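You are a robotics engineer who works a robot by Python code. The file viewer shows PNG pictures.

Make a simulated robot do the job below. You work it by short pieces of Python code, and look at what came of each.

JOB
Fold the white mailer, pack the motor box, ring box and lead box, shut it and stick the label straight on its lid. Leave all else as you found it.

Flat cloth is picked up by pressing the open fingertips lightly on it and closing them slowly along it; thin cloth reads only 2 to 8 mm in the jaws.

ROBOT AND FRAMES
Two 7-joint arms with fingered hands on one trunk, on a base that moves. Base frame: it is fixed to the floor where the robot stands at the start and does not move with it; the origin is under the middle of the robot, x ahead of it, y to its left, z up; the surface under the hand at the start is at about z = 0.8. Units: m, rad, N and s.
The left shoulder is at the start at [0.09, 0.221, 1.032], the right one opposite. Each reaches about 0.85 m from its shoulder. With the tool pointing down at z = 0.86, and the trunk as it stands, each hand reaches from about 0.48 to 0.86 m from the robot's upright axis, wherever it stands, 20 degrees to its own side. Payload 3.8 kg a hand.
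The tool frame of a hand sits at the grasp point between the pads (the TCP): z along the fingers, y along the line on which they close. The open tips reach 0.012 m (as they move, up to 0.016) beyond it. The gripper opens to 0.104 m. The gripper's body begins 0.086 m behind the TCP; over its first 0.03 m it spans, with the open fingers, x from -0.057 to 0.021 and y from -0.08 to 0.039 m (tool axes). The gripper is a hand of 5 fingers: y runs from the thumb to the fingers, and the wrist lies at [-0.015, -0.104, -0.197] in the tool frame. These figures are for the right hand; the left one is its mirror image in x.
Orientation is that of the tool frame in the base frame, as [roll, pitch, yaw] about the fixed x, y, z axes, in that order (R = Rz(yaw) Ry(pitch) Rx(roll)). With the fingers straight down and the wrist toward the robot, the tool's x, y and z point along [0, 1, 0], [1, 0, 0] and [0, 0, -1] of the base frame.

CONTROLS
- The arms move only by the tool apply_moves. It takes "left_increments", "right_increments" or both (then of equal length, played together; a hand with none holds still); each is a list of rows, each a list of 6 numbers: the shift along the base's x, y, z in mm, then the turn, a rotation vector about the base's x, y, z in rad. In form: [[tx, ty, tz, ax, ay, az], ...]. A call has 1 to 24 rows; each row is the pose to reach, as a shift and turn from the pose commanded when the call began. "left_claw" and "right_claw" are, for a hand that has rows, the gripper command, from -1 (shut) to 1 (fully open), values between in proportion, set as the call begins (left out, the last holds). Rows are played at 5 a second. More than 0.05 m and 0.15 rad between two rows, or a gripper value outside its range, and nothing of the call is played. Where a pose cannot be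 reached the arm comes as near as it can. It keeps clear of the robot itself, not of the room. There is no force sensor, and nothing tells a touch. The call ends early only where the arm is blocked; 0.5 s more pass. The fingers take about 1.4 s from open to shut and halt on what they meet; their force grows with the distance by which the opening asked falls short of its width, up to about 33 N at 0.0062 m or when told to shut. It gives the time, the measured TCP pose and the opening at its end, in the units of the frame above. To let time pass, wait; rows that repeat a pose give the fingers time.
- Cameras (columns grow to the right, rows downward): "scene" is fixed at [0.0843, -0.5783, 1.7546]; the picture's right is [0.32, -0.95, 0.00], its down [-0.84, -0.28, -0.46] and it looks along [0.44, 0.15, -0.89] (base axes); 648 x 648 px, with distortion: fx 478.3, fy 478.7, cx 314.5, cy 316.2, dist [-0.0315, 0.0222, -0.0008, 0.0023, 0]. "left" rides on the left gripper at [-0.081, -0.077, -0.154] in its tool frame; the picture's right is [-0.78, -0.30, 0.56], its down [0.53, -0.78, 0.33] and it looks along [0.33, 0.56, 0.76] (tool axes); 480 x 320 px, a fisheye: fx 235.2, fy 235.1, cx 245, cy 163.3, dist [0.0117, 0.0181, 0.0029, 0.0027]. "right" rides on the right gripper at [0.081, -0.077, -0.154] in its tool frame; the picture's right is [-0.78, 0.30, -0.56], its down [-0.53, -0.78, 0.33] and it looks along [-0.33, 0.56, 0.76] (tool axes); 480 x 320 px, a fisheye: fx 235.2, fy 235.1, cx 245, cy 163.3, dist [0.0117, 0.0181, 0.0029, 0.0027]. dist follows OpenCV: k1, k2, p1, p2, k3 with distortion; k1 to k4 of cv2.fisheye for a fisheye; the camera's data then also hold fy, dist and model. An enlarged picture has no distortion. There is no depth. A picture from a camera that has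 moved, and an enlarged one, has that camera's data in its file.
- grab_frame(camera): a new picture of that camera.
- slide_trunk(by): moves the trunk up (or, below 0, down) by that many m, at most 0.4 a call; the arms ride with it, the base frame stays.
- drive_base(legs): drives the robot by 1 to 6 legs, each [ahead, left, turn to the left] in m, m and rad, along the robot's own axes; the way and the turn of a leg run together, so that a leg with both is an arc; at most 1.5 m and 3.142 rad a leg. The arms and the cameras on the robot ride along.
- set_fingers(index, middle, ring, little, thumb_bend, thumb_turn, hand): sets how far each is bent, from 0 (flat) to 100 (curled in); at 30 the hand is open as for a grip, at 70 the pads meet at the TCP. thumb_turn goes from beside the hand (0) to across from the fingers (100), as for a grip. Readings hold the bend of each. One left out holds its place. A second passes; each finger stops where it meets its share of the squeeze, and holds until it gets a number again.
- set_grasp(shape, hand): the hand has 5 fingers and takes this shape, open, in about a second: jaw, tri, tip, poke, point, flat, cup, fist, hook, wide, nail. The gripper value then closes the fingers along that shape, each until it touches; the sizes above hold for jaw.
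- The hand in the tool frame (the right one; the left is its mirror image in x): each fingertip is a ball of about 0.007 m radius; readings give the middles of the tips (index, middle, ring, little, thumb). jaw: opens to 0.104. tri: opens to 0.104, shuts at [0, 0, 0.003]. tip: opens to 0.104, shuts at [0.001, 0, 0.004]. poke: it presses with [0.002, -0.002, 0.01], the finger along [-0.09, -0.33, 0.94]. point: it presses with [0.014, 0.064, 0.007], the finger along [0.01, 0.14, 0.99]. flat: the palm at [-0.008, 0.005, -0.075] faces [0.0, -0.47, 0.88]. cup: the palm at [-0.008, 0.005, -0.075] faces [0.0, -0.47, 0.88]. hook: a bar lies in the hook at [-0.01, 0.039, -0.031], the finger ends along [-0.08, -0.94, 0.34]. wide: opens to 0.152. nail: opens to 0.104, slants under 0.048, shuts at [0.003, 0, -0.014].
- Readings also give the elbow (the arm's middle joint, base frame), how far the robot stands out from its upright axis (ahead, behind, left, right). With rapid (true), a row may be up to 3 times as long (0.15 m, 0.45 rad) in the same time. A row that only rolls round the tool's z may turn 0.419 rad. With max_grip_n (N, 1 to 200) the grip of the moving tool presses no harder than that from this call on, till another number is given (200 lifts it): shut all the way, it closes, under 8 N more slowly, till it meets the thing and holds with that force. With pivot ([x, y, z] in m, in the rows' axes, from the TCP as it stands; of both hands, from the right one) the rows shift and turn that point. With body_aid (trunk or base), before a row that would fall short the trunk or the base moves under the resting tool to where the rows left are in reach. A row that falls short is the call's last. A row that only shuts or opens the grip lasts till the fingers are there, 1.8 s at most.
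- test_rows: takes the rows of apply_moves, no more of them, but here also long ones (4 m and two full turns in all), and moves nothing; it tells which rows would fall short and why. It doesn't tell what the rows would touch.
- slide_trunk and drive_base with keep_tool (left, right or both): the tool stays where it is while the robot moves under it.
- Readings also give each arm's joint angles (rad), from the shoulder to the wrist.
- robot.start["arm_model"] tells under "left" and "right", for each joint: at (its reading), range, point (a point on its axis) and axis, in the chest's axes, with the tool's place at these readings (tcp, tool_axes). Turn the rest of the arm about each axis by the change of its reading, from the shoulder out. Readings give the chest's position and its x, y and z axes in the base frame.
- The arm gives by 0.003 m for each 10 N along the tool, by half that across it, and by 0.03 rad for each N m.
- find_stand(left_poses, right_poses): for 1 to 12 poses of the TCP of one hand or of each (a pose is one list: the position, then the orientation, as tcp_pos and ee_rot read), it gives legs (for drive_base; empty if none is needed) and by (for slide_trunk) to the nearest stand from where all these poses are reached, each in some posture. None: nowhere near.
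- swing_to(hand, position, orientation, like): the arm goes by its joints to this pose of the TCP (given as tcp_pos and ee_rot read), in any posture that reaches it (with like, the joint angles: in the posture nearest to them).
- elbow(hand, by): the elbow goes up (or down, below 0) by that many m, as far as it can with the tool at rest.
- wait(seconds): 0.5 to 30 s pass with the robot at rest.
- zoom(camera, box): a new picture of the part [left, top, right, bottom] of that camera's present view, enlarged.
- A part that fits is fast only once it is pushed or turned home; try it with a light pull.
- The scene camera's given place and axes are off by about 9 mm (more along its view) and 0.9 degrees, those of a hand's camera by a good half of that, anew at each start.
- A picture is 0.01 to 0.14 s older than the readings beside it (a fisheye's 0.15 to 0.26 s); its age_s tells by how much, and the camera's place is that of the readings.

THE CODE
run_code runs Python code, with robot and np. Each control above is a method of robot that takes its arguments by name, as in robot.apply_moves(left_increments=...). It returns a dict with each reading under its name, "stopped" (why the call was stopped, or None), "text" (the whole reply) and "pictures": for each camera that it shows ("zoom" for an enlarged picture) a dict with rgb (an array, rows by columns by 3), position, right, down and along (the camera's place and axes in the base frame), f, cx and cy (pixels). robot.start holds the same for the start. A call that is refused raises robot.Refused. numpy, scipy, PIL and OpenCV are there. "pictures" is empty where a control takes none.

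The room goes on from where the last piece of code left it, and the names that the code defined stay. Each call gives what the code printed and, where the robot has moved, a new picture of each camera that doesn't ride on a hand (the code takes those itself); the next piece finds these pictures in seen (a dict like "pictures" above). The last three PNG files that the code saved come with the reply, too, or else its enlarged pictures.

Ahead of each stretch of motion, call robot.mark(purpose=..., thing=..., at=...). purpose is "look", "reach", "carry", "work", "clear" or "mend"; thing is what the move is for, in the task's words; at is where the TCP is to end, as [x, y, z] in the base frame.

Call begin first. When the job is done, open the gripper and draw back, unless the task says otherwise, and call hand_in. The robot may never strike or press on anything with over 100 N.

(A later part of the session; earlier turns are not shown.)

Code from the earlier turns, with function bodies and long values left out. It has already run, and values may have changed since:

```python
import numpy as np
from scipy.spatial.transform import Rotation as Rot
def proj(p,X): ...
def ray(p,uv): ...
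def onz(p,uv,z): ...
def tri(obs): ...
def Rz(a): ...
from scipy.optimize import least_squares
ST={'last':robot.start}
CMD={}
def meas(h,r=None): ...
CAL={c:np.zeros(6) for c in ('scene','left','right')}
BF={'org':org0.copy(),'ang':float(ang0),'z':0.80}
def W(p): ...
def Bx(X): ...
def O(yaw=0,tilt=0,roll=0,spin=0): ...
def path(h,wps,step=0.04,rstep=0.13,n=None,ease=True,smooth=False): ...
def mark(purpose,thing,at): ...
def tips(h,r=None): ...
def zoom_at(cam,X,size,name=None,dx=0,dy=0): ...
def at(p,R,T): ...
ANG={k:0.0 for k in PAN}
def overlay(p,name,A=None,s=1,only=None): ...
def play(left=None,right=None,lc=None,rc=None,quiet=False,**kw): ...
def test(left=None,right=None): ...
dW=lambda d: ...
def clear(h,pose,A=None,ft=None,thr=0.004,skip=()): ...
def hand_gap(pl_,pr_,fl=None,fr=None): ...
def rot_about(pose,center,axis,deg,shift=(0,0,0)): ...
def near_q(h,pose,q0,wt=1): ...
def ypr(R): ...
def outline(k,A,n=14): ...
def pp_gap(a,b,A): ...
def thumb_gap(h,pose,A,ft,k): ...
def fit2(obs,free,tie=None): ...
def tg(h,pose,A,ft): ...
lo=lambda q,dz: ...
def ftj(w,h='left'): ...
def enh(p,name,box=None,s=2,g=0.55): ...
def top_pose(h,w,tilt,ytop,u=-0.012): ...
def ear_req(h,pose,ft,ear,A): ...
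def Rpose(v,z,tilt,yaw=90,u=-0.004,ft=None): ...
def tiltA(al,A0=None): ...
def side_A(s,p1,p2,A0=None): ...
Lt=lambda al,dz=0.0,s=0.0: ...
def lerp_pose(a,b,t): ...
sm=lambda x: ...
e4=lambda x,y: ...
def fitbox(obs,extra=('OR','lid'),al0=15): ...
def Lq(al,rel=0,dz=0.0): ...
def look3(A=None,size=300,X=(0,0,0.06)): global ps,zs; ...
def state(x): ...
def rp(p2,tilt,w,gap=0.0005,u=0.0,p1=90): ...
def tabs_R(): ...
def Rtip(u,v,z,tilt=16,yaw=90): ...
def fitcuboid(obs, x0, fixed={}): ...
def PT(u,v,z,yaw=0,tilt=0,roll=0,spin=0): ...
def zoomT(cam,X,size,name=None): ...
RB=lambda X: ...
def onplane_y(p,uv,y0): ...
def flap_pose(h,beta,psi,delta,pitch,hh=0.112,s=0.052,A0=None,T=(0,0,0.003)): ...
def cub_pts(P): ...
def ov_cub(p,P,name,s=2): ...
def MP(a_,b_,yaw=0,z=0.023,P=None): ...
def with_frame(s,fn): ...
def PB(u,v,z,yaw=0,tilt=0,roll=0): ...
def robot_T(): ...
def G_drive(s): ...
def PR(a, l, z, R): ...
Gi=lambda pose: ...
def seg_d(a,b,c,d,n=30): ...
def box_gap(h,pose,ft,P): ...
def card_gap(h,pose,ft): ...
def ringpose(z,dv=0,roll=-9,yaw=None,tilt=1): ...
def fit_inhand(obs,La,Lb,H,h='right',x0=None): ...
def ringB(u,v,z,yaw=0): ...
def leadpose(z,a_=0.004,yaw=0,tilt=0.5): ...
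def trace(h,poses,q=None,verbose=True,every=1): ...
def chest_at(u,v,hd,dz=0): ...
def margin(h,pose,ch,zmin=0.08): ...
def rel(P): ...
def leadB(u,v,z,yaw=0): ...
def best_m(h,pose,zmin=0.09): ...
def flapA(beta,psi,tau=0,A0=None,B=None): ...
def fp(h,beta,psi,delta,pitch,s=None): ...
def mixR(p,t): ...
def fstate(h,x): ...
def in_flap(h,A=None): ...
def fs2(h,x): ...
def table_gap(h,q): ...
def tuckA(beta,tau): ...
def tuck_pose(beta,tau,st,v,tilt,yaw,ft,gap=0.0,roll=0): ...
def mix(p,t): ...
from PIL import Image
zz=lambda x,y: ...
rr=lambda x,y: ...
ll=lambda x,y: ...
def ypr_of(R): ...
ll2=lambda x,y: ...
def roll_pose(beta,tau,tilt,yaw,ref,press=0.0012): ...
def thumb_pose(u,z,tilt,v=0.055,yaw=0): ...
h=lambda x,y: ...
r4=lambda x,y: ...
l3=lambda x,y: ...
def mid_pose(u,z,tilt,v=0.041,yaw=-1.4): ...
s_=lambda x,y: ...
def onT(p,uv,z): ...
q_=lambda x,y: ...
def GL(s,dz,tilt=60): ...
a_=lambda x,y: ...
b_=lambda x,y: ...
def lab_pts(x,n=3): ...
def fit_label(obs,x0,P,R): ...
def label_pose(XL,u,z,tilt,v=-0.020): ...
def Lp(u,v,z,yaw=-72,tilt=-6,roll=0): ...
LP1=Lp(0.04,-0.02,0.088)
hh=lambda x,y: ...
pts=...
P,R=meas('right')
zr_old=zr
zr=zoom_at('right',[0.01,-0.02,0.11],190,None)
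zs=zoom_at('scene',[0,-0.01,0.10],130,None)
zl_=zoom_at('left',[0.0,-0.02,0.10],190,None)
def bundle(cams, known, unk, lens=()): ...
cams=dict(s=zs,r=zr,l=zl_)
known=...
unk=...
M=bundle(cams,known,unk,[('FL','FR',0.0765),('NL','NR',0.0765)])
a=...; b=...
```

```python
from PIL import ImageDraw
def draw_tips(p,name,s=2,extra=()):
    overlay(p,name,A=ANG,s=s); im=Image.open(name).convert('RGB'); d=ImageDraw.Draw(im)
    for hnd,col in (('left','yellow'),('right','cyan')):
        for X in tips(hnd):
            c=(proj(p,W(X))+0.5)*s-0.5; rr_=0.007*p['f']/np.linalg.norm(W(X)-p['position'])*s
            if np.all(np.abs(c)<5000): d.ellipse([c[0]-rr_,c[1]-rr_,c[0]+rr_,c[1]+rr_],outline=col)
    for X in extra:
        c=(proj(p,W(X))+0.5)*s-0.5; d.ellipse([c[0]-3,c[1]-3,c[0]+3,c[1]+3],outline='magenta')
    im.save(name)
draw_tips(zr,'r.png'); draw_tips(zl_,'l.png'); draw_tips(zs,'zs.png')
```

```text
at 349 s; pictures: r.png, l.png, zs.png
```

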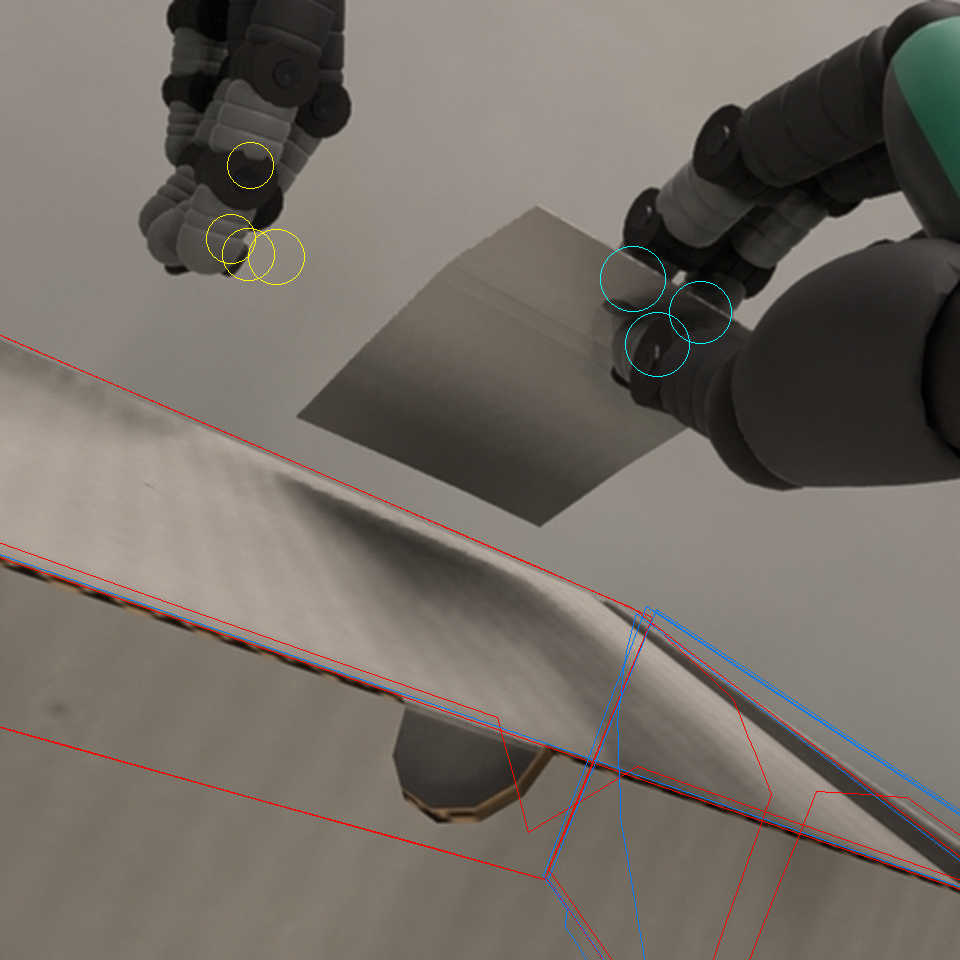

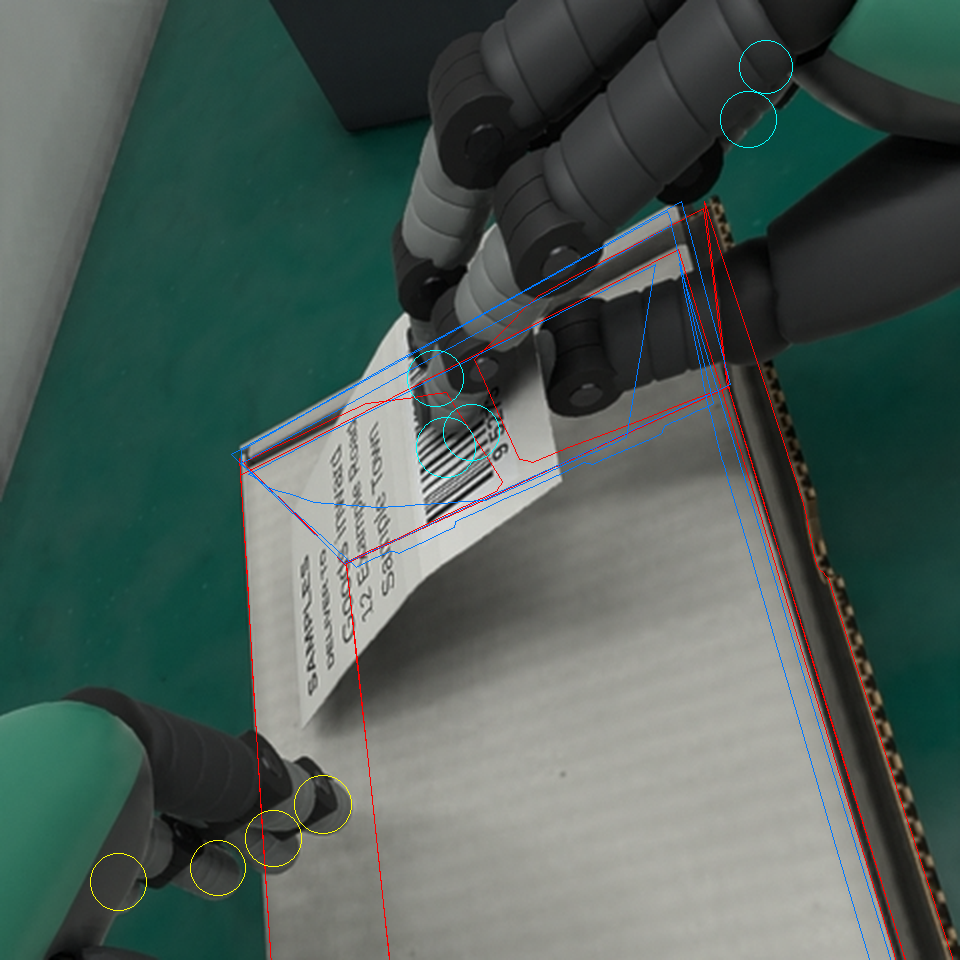

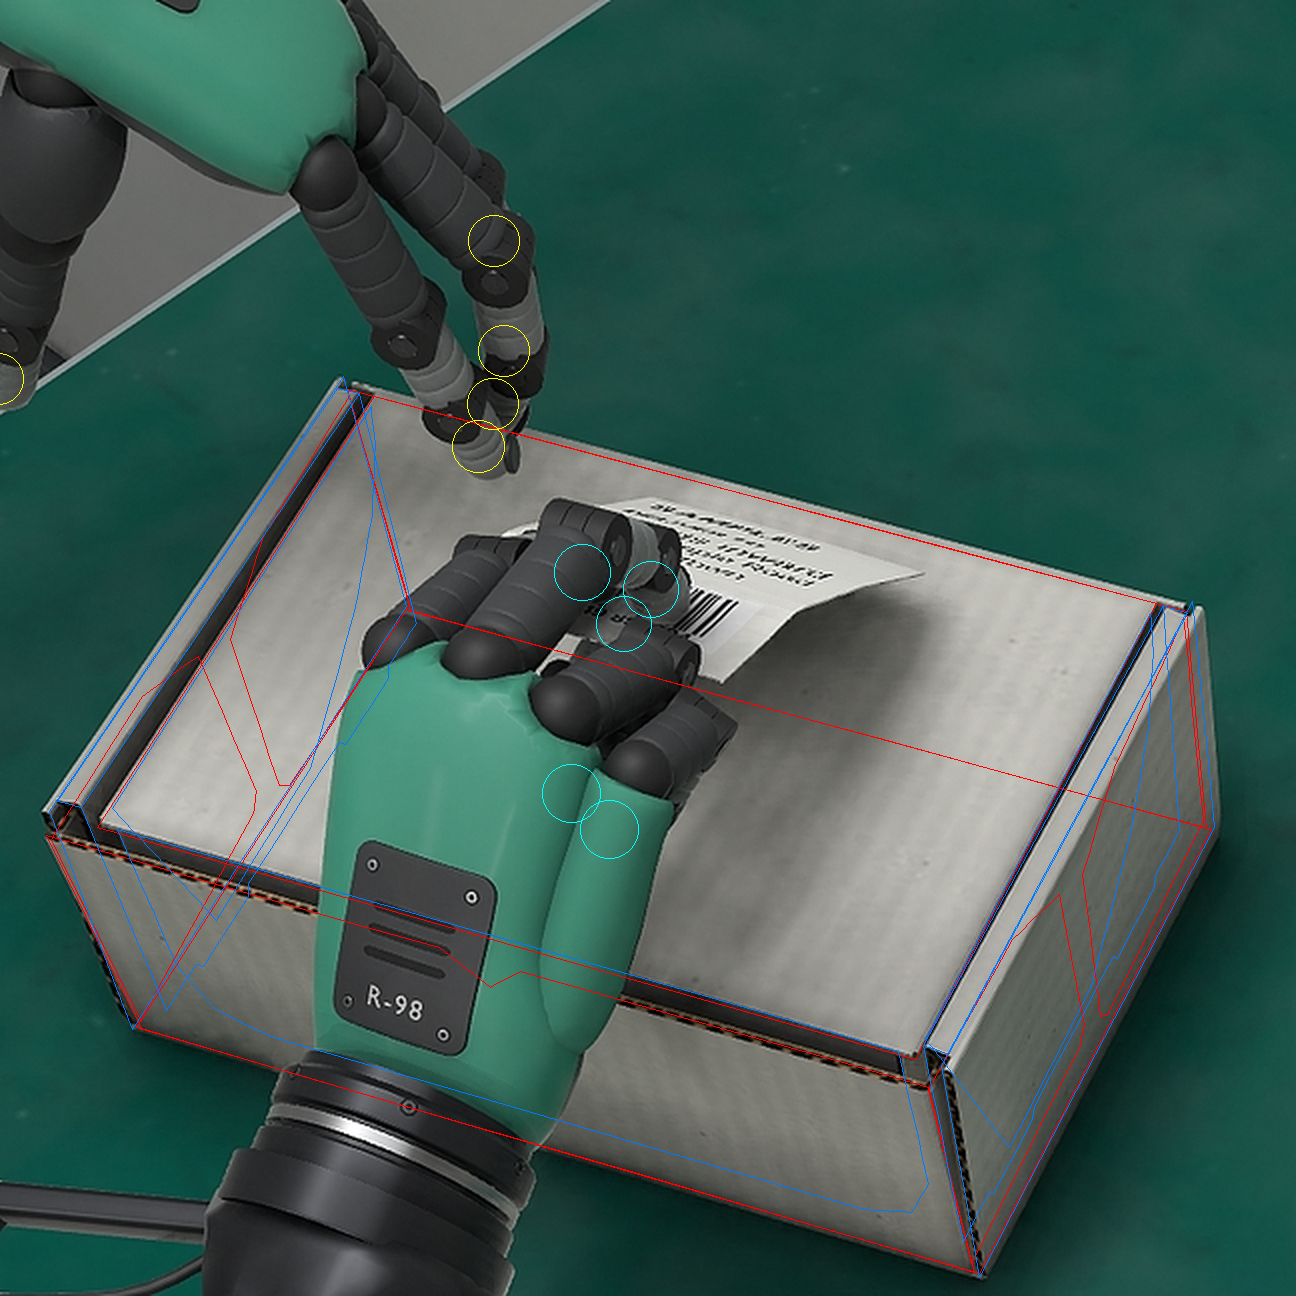

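```python
def bundle(cams,known,unk,lens=(),pri={}):
    cn=list(cams); un=list(unk); X0=[Bx(tri([(cams[c],hh(*uv)) for c,uv in unk[k]])[0]) for k in un]
    def res_of(x,c,uv,X):
        i=cn.index(c); p=cams[c]; d=Rot.from_rotvec(x[6*i+3:6*i+6]).apply(ray(p,[hh(*uv)])[0]); y=W(X)-(p['position']+x[6*i:6*i+3]); return (y-d*(y@d))/0.0006
    def f(x):
        U=x[6*len(cn):].reshape(-1,3); r=[res_of(x,c,uv,X) for c,uv,X in known]+[res_of(x,c,uv,U[j]) for j,k in enumerate(un) for c,uv in unk[k]]
        r+=[x[6*i:6*i+6]/np.repeat(pri.get(c,(0.003,0.006)),3) for i,c in enumerate(cn)]+[[(np.linalg.norm(U[un.index(a)]-U[un.index(b)])-L)/0.0004] for a,b,L in lens]
        return np.concatenate(r)
    s=least_squares(f,np.r_[np.zeros(6*len(cn)),np.ravel(X0)],x_scale=0.001); U=s.x[6*len(cn):].reshape(-1,3)
    print('rms',np.sqrt(np.mean(s.fun**2)).round(2),'max',np.abs(s.fun).max().round(1))
    for i,c in enumerate(cn): print(' cam',c,(Rz(-BF['ang'])@s.x[6*i:6*i+3]*1000).round(1),np.degrees(Rz(-BF['ang'])@s.x[6*i+3:6*i+6]).round(2))
    return dict(zip(un,U))
known2=known[:-1]+[('l',(826,580),(-0.0868,0.0115,0.0785)),('l',(808,490),(-0.0868,-0.0115,0.0785)),('r',(405,700),(-0.0868,0.0115,0.0785)),('r',(552,748),(-0.0868,-0.0115,0.0785)),('r',(607,601),(0.079,-0.118,0.0805))]
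unk2={k:v for k,v in unk.items() if not k.startswith('notch')}; unk2['Litip']=[('s',(487,452)),('r',(210,243)),('l',(325,806))]; unk2['mPIP']=[('s',(618,552)),('l',(440,60))] if False else unk2['Litip']; unk2.pop('mPIP')
M=bundle(cams,known2,unk2,[('FL','FR',0.0765),('NL','NR',0.0765)],pri={'r':(0.03,0.1)})
for k,X in M.items(): print(k,X.round(4),'tool',(R.T@(W(X)-P)).round(4))
for a,b in (('FL','FR'),('NL','NR')):
    d=M[a]-M[b]; print(a,b,'yaw %.1f roll %.1f'%(-np.degrees(np.arctan2(d[0],d[1])),np.degrees(np.arcsin(d[2]/np.linalg.norm(d)))),((M[a]+M[b])/2).round(4))
print(np.linalg.norm(M['FL']-M['H1L']),np.linalg.norm(M['NL']-M['H1L']))
p_=robot.grab_frame(camera='right')['pictures']['right']; print(R.T@(p_['position']-P), CAL['right'])
```

```text
rms 1.53 max 4.4
 cam s [ 1.2 -3.2  2.4] [0.1  0.15 0.05]
 cam r [-4.3 -6.7  2.5] [-1.47  0.38 -0.83]
 cam l [-2.1  4.6 -0.1] [-0.5  -0.33  0.21]
FL [0.0512 0.0122 0.0959] tool [ 0.0337 -0.0265  0.0875]
FR [ 0.049  -0.0641  0.0971] tool [-0.0426 -0.0237  0.0869]
NL [-0.0461  0.0153  0.1498] tool [ 0.035   0.0008 -0.0204]
NR [-0.045  -0.0603  0.1507] tool [-0.0405  0.0041 -0.0178]
H1L [-0.0094  0.0121  0.1369] tool [ 0.0326 -0.0023  0.0184]
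tDIP [-0.0522 -0.0177  0.1363] tool [ 0.0016 -0.0128 -0.0221]
iDIP [-0.0379 -0.01    0.1618] tool [ 0.0102  0.0152 -0.0149]
tPIP [-0.0845 -0.0234  0.1307] tool [-0.0052 -0.0263 -0.0518]
lidFR [-0.0781 -0.1111  0.0753] tool [-0.0939 -0.0757 -0.0294]
LiDIP [0.0261 0.0516 0.1342] tool [0.0731 0.003  0.0526]
Litip [0.0336 0.0496 0.1185] tool [ 0.071  -0.0102  0.0638]
FL FR yaw -1.6 roll -0.9 [ 0.0501 -0.026   0.0965]
NL NR yaw 0.8 roll -0.7 [-0.0456 -0.0225  0.1502]
0.07320005060127993 0.03902361144296703
[ 0.0814 -0.0766 -0.1535] [ 0.0061 -0.0036  0.002  -0.0031 -0.003  -0.0113]
at 349 s; pictures: none, as the robot has not moved
```

```python
TH1=np.array([-0.004,-0.001,0.0184]); TE=np.array([-0.0042,-0.0251,0.0875])
yw,_,rl=ypr_of(CMD['right'][1]); yw+=1.3; rl+=0.4
def Rlab(u,z,tilt,v=-0.020): return at([u,v,z],O(yw,tilt,rl),TH1)
w1=at([0.058,-0.020,0.089],O(yw,75,rl),TE); w2=at([0.058,-0.020,0.081],O(yw,75,rl),TE)
h2_=Bx(w2[0]+w2[1]@TH1); print(h2_.round(4))
vv=h2_[1]; w3=Rlab(-0.0095,0.112,72,vv-0.0003); w4=Rlab(-0.0145,0.1015,69,vv-0.0006)
Rm=path('right',[w1,w2,w3,w4],step=0.006,smooth=True,ease=False); print(len(Rm)); test(right=Rm)
print(Bx(w4[0]).round(4),clear('right',w4,thr=0.02),hand_gap(LP1,w4),table_gap('right',trace('right',Rm,verbose=False)[-1]))
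mark('carry','label',w4[0])
play(right=Rm)
r=ST['last']; print(r['right_bend'],r['right_fingertips'])
zr=zoom_at('right',[0.01,-0.02,0.095],190,None); zs=zoom_at('scene',[0,-0.01,0.08],130,None); zl_=zoom_at('left',[0.0,-0.02,0.09],190,None)
Image.fromarray(zr['rgb']).resize((960,960),Image.LANCZOS).save('r.png'); Image.fromarray(zs['rgb']).resize((1296,1296),Image.LANCZOS).save('zs.png'); Image.fromarray(zl_['rgb']).resize((960,960),Image.LANCZOS).save('l.png')
```

```text
[-0.0025 -0.0208  0.1221]
8
right d 0.372..0.388 step 0.007 0.027 every row is in reach
[-0.0313 -0.0176  0.1092] F:r2+14 lid:t3+19 tuck:t1+20 i1-m2 33 (array([-0.088, -0.451,  0.104]), [0.059, 0.039, 0.048])
left tcp [0.0186 0.1045 0.1308] err mm [-1.  -0.2 -0.9] rot [-0.001  0.005  0.002] w 0.1037 q [ 1.61  0.36 -0.78  1.17  1.3  -1.61 -0.46] elb [-0.23  0.36  0.19]
right tcp [-0.0329 -0.0182  0.1072] err mm [-1.6 -0.6 -2. ] rot [ 0.001 -0.005  0.002] w 0.0002 q [ 1.24  0.74 -1.43  2.06 -0.84 -1.19  1.77] elb [-0.41 -0.32  0.11]
[70.0, 70.0, 100.0, 100.0, 70.0, 100.0] [[0.0092, 0.0061, 0.0032], [-0.009, 0.0076, 0.0028], [-0.0246, -0.0038, -0.0659], [-0.0367, -0.0063, -0.0708], [-0.0014, -0.0041, 0.0031]]
at 351 s; pictures: scene, r.png, zs.png, l.png
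```

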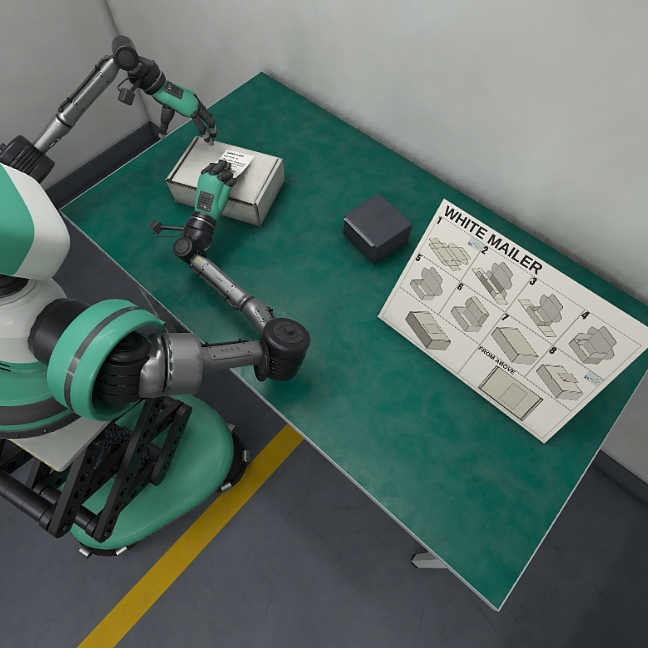

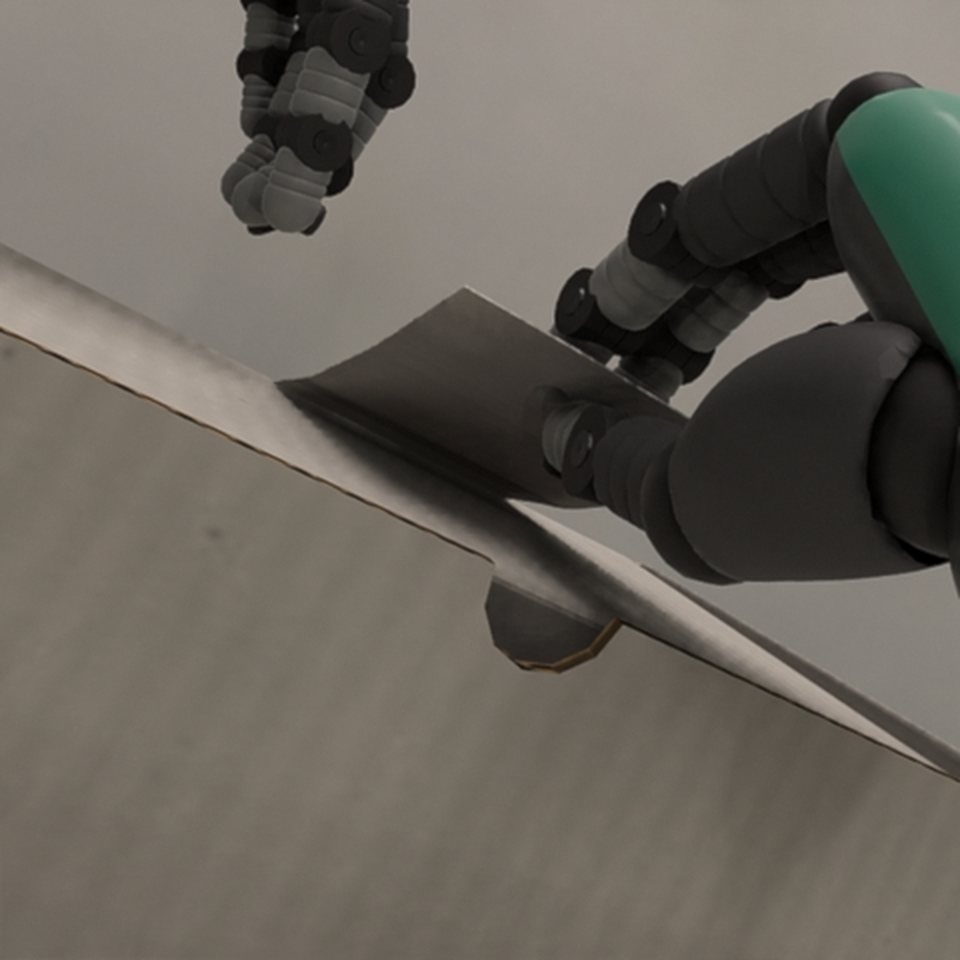

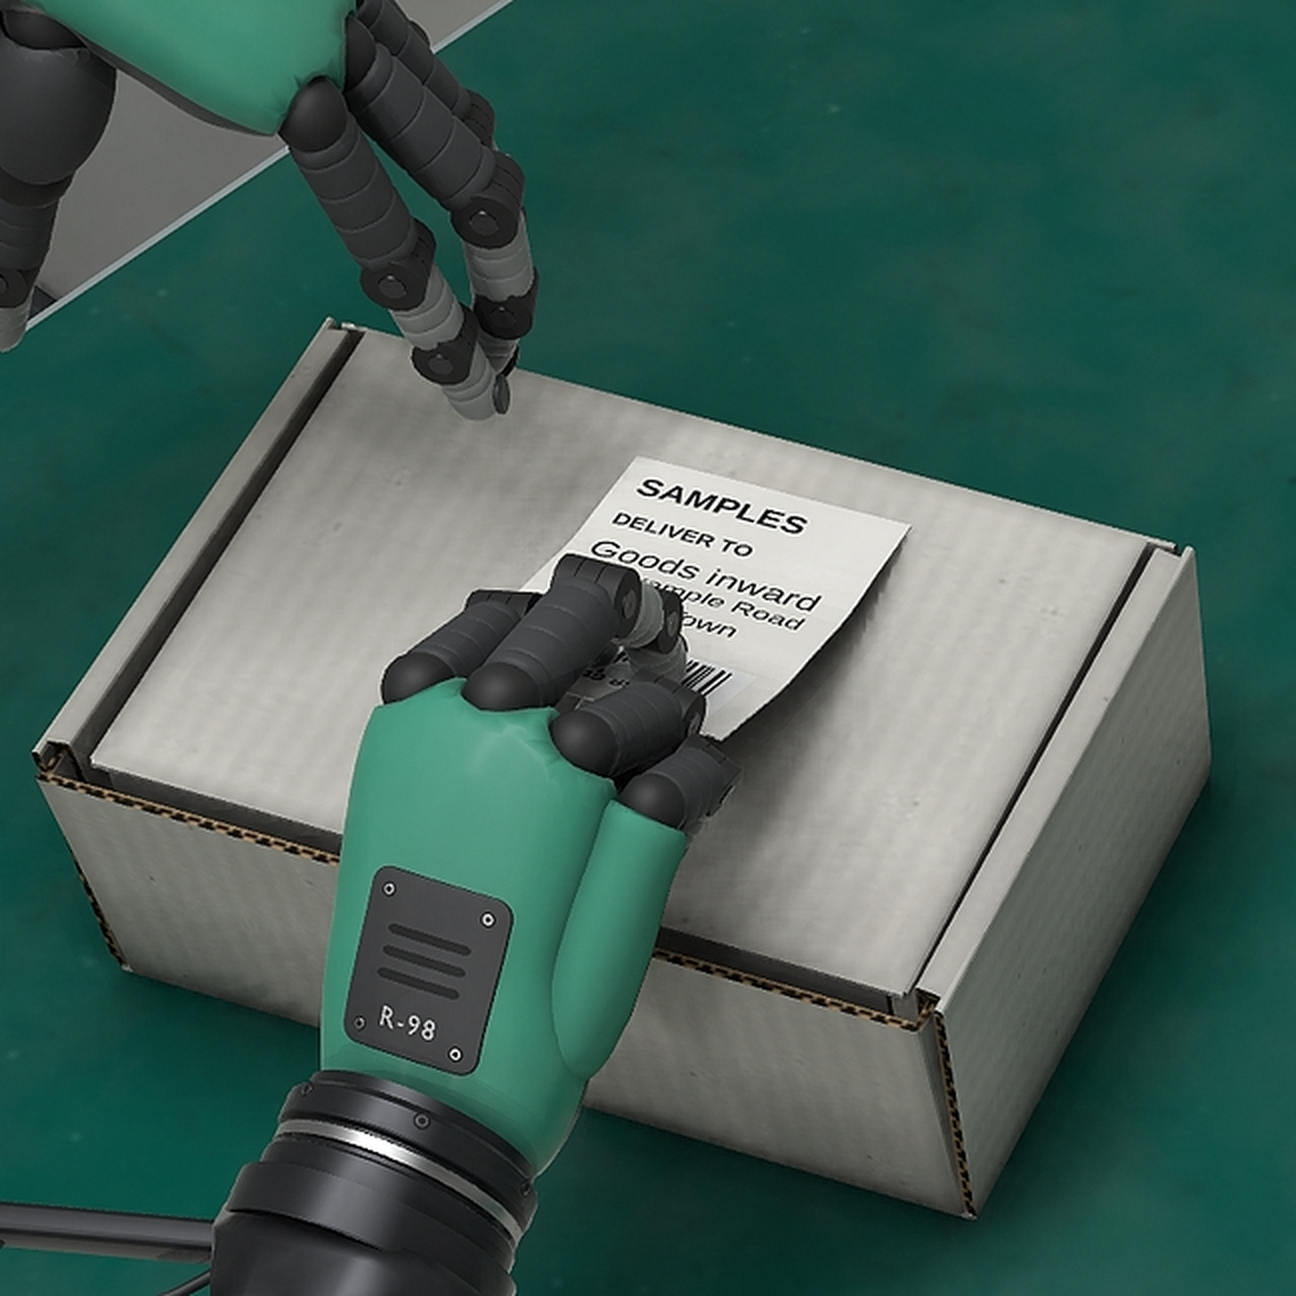

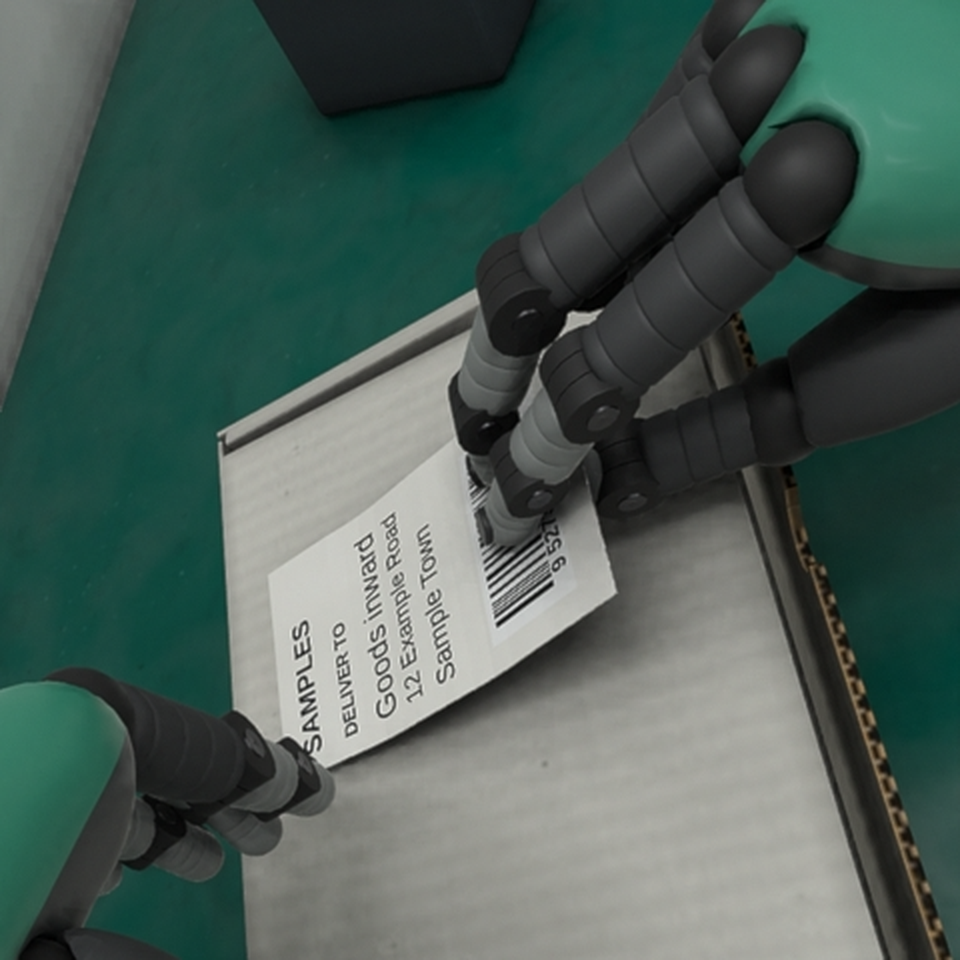

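```python
def pl(p,uv,z): return Bx(onz(p,[hh(*uv)],W([0,0,z])[2])[0])
a,b=pl(zs,(638,457),0.0795),pl(zs,(912,524),0.0795); c,d=pl(zs,(328,319),0.0805),pl(zs,(1192,549),0.0805); e_,f_=pl(zs,(92,765),0.076),pl(zs,(903,997),0.076)
ang=lambda a,b:-np.degrees(np.arctan2((a-b)[0],(a-b)[1]))
print('label far',a.round(4),b.round(4),ang(a,b).round(2),np.linalg.norm(a-b).round(4)); print('box back',c.round(4),d.round(4),ang(c,d).round(2)); print('lid front',e_.round(4),f_.round(4),ang(e_,f_).round(2))
print('L cam FR',pl(zl_,(268,573),0.0795).round(4),pl(zl_,(281,720),0.0795).round(4),'back edge',pl(zl_,(219,460),0.0795).round(4),pl(zl_,(246,955),0.0795).round(4))
print(ang(pl(zl_,(281,720),0.0795),pl(zl_,(268,573),0.0795)),ang(pl(zl_,(246,955),0.0795),pl(zl_,(219,460),0.0795)))
```

```text
label far [0.0626 0.024  0.0795] [ 0.0646 -0.0522  0.0795] 1.49 0.0762
box back [0.0801 0.1216 0.0805] [ 0.0797 -0.1234  0.0805] -0.09
lid front [-0.0769  0.1094  0.076 ] [-0.0773 -0.1106  0.076 ] -0.09
L cam FR [ 0.0639 -0.0526  0.0795] [0.0633 0.0024 0.0795] back edge [ 0.081  -0.1093  0.0795] [0.0816 0.0734 0.0795]
0.6254706714125369 -0.1921687157220874
at 351 s; pictures: none, as the robot has not moved
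```

```python
w5=rot_about(CMD['right'],[0.0636,-0.0141,0.08],[0,0,1],-1.2,shift=(-0.004,-0.005,0.0005))
LPh=Lp(0.040,-0.02,0.104)
Ln=path('left',[Lp(0.04,0.01,0.116),LPh],n=5,smooth=True); Rn=path('right',[w5],n=3)
print(hand_gap(LPh,w5),hand_gap(LP1,w5))
mark('carry','label',w5[0])
play(left=Ln,right=Rn)
r=ST['last']; print(r['right_bend'],r['right_fingertips']); print(tips('left').round(4))
zs=zoom_at('scene',[0,-0.01,0.08],130,None); zr=zoom_at('right',[0.01,-0.02,0.095],190,None); zl_=zoom_at('left',[0.0,-0.02,0.09],230,None)
Image.fromarray(zr['rgb']).resize((960,960),Image.LANCZOS).save('r.png'); Image.fromarray(zs['rgb']).resize((1296,1296),Image.LANCZOS).save('zs.png'); Image.fromarray(zl_['rgb']).resize((960,960),Image.LANCZOS).save('l.png')
```

```text
i2-m2 40 i1-m2 38
left tcp [0.0215 0.0335 0.1144] err mm [ 1.9 -1.2  0.7] rot [-0.001  0.005  0.002] w 0.1037 q [ 1.66  0.19 -0.86  1.02  1.25 -1.52 -0.43] elb [-0.22  0.31  0.2 ]
right tcp [-0.0368 -0.0203  0.1086] err mm [-1.4  0.4 -1.1] rot [-0.    -0.004 -0.004] w 0.0002 q [ 1.24  0.75 -1.42  2.08 -0.84 -1.22  1.74] elb [-0.41 -0.32  0.11]
[70.0, 70.0, 100.0, 100.0, 70.0, 100.0] [[0.0092, 0.0061, 0.0032], [-0.009, 0.0076, 0.0028], [-0.0246, -0.0038, -0.0659], [-0.0367, -0.0063, -0.0708], [-0.0014, -0.0041, 0.0031]]
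[[ 0.0339 -0.023   0.1056]
 [ 0.0501 -0.0189  0.1042]
 [ 0.066  -0.0146  0.1064]
 [ 0.0803 -0.0095  0.1269]
 [ 0.0029  0.0904  0.1183]]
at 353 s; pictures: scene, r.png, zs.png, l.png
```

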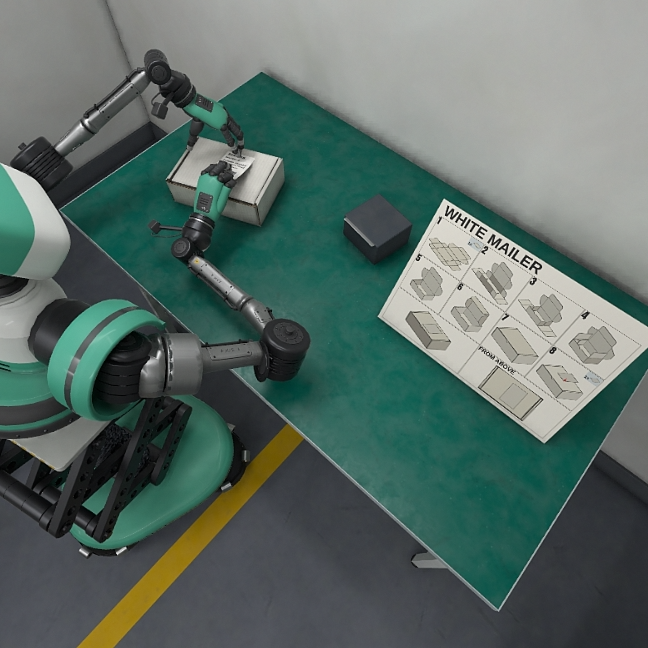

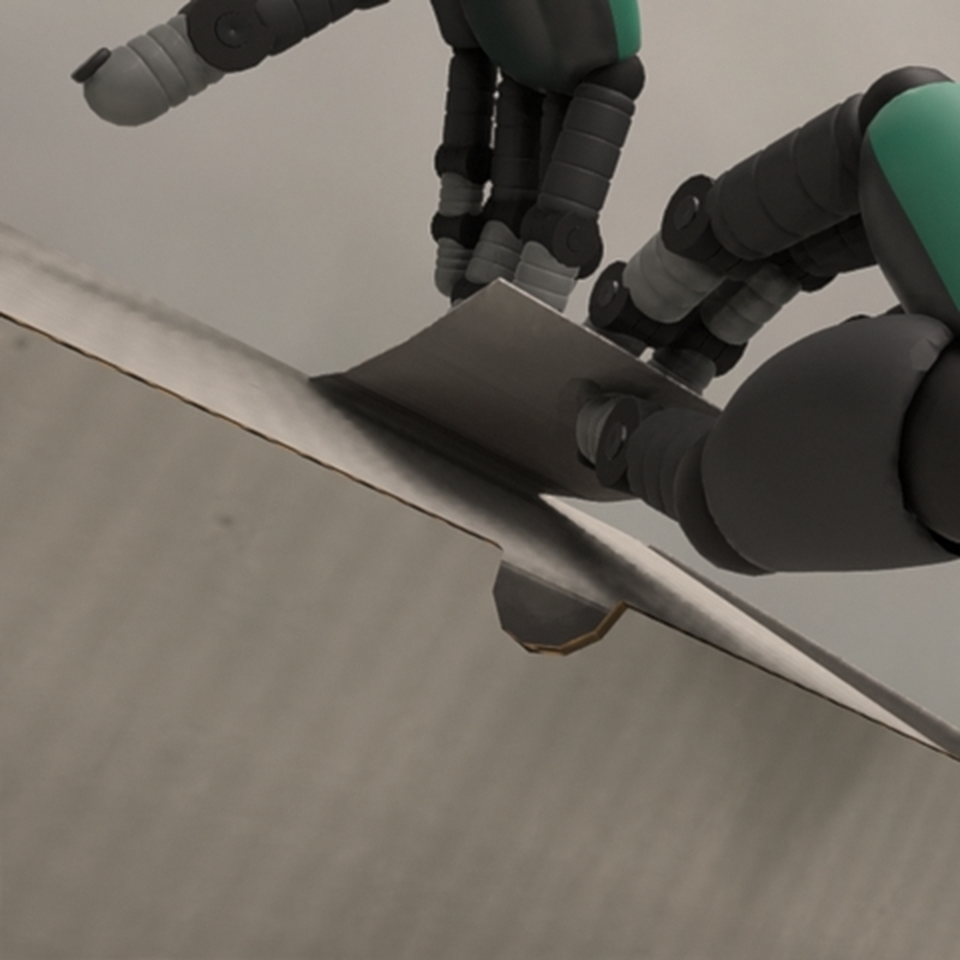

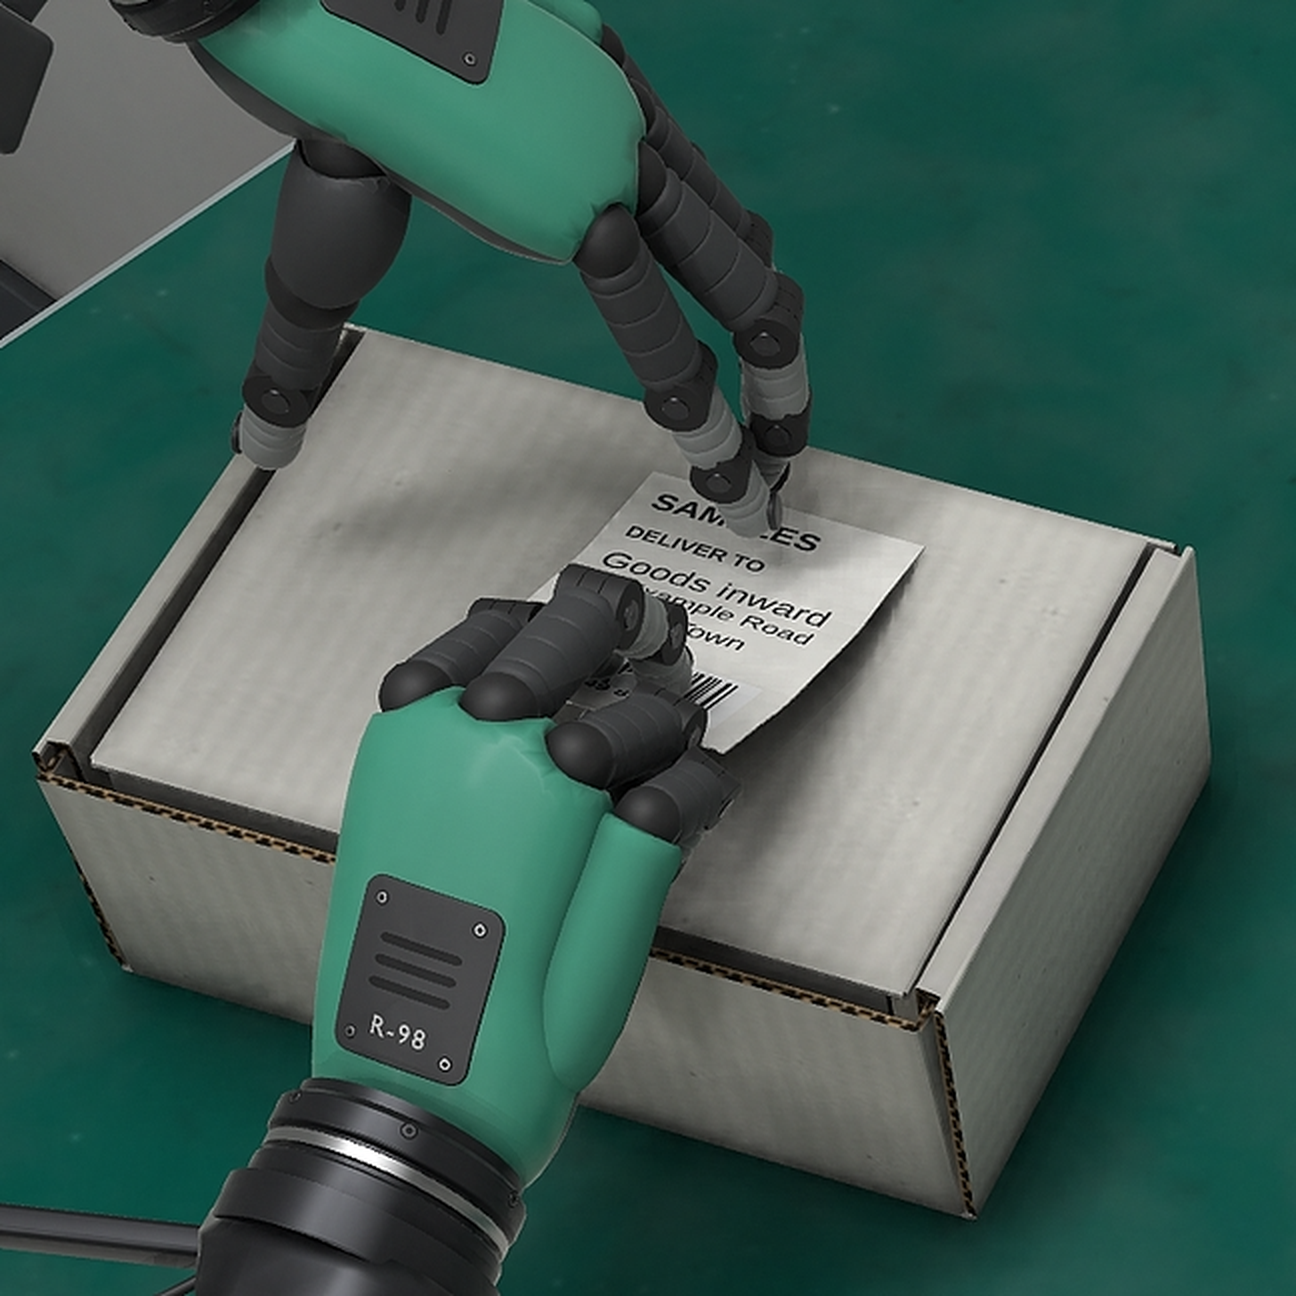

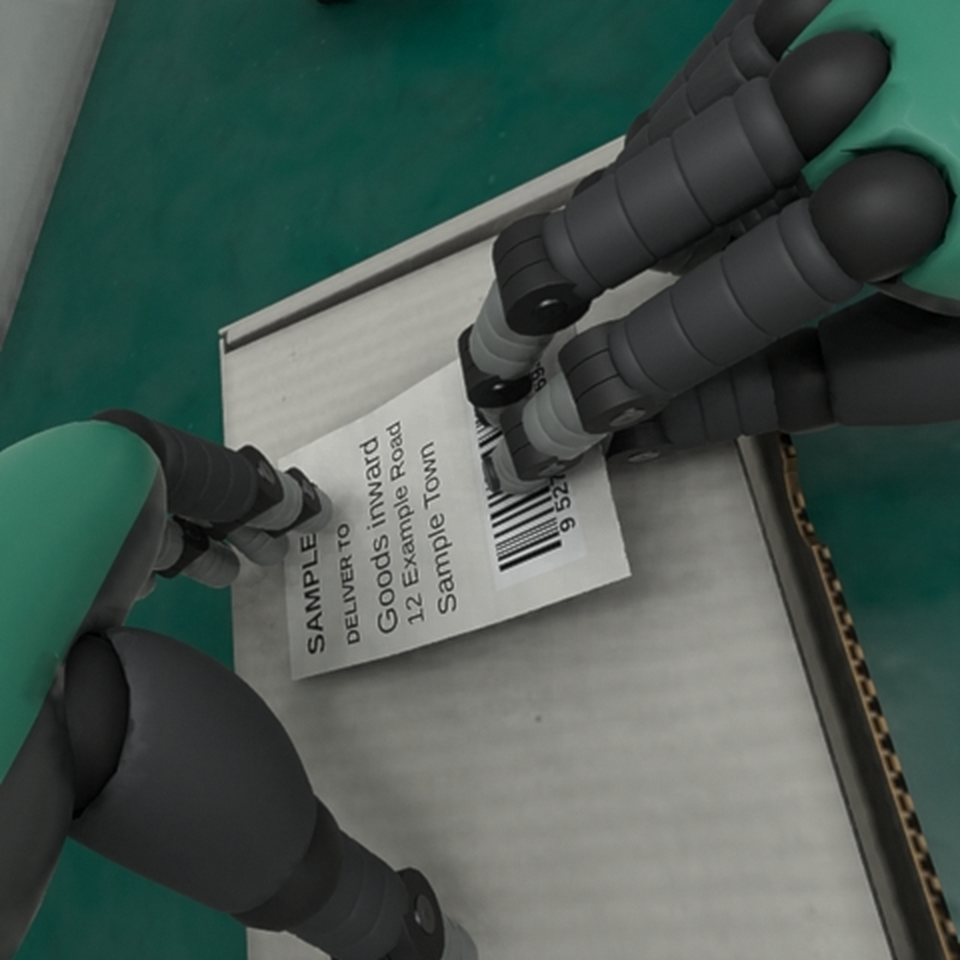

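```python
a,b=pl(zs,(652,472),0.0795),pl(zs,(924,545),0.0795); print('label far',a.round(4),b.round(4),ang(a,b).round(2),((a+b)/2).round(4))
ok=abs(ang(a,b)+0.09)<1.0 and abs((a+b)[0]/2-0.058)<0.004 and abs((a+b)[1]/2+0.021)<0.004
if ok:
    LP1=Lp(0.037,-0.02,0.0845)
    mark('work','label',LP1[0])
    play(left=path('left',[Lp(0.0375,-0.02,0.092),LP1],n=5,smooth=True,ease=False),right=[(CMD['right'][0]+dW([0.001*k/5,0,-0.0005*k/5]),CMD['right'][1]) for k in range(1,6)])
    print(tips('left').round(4),ST['last']['left_bend'],ST['last']['right_fingertips'])
    zs=zoom_at('scene',[0,-0.01,0.08],130,None); zr=zoom_at('right',[0.01,-0.02,0.095],190,None); zl_=zoom_at('left',[0.0,-0.02,0.09],230,None)
    Image.fromarray(zr['rgb']).resize((960,960),Image.LANCZOS).save('r.png'); Image.fromarray(zs['rgb']).resize((1296,1296),Image.LANCZOS).save('zs.png'); Image.fromarray(zl_['rgb']).resize((960,960),Image.LANCZOS).save('l.png')
```

```text
label far [0.0589 0.0183 0.0795] [ 0.0589 -0.058   0.0795] -0.07 [ 0.0589 -0.0198  0.0795]
left tcp [0.0172 0.0335 0.1004] err mm [ 0.6 -1.2  6.2] rot [-0.014 -0.009  0.001] w 0.1037 q [ 1.6   0.22 -0.86  1.08  1.24 -1.48 -0.42] elb [-0.22  0.32  0.18]
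right tcp [-0.036  -0.0208  0.1083] err mm [-1.7 -0.2 -0.9] rot [ 0.001 -0.005 -0.002] w 0.0002 q [ 1.23  0.74 -1.42  2.07 -0.84 -1.22  1.75] elb [-0.41 -0.32  0.1 ]
[[ 0.0297 -0.023   0.0925]
 [ 0.0459 -0.019   0.0913]
 [ 0.0618 -0.0146  0.0937]
 [ 0.0758 -0.0092  0.1143]
 [-0.0015  0.0905  0.1033]] [30.0, 30.0, 30.0, 30.0, 30.0, 97.0] [[0.0092, 0.0061, 0.0032], [-0.009, 0.0076, 0.0028], [-0.0246, -0.0038, -0.0659], [-0.0367, -0.0063, -0.0708], [-0.0014, -0.0041, 0.0031]]
at 355 s; pictures: scene, r.png, zs.png, l.png
```

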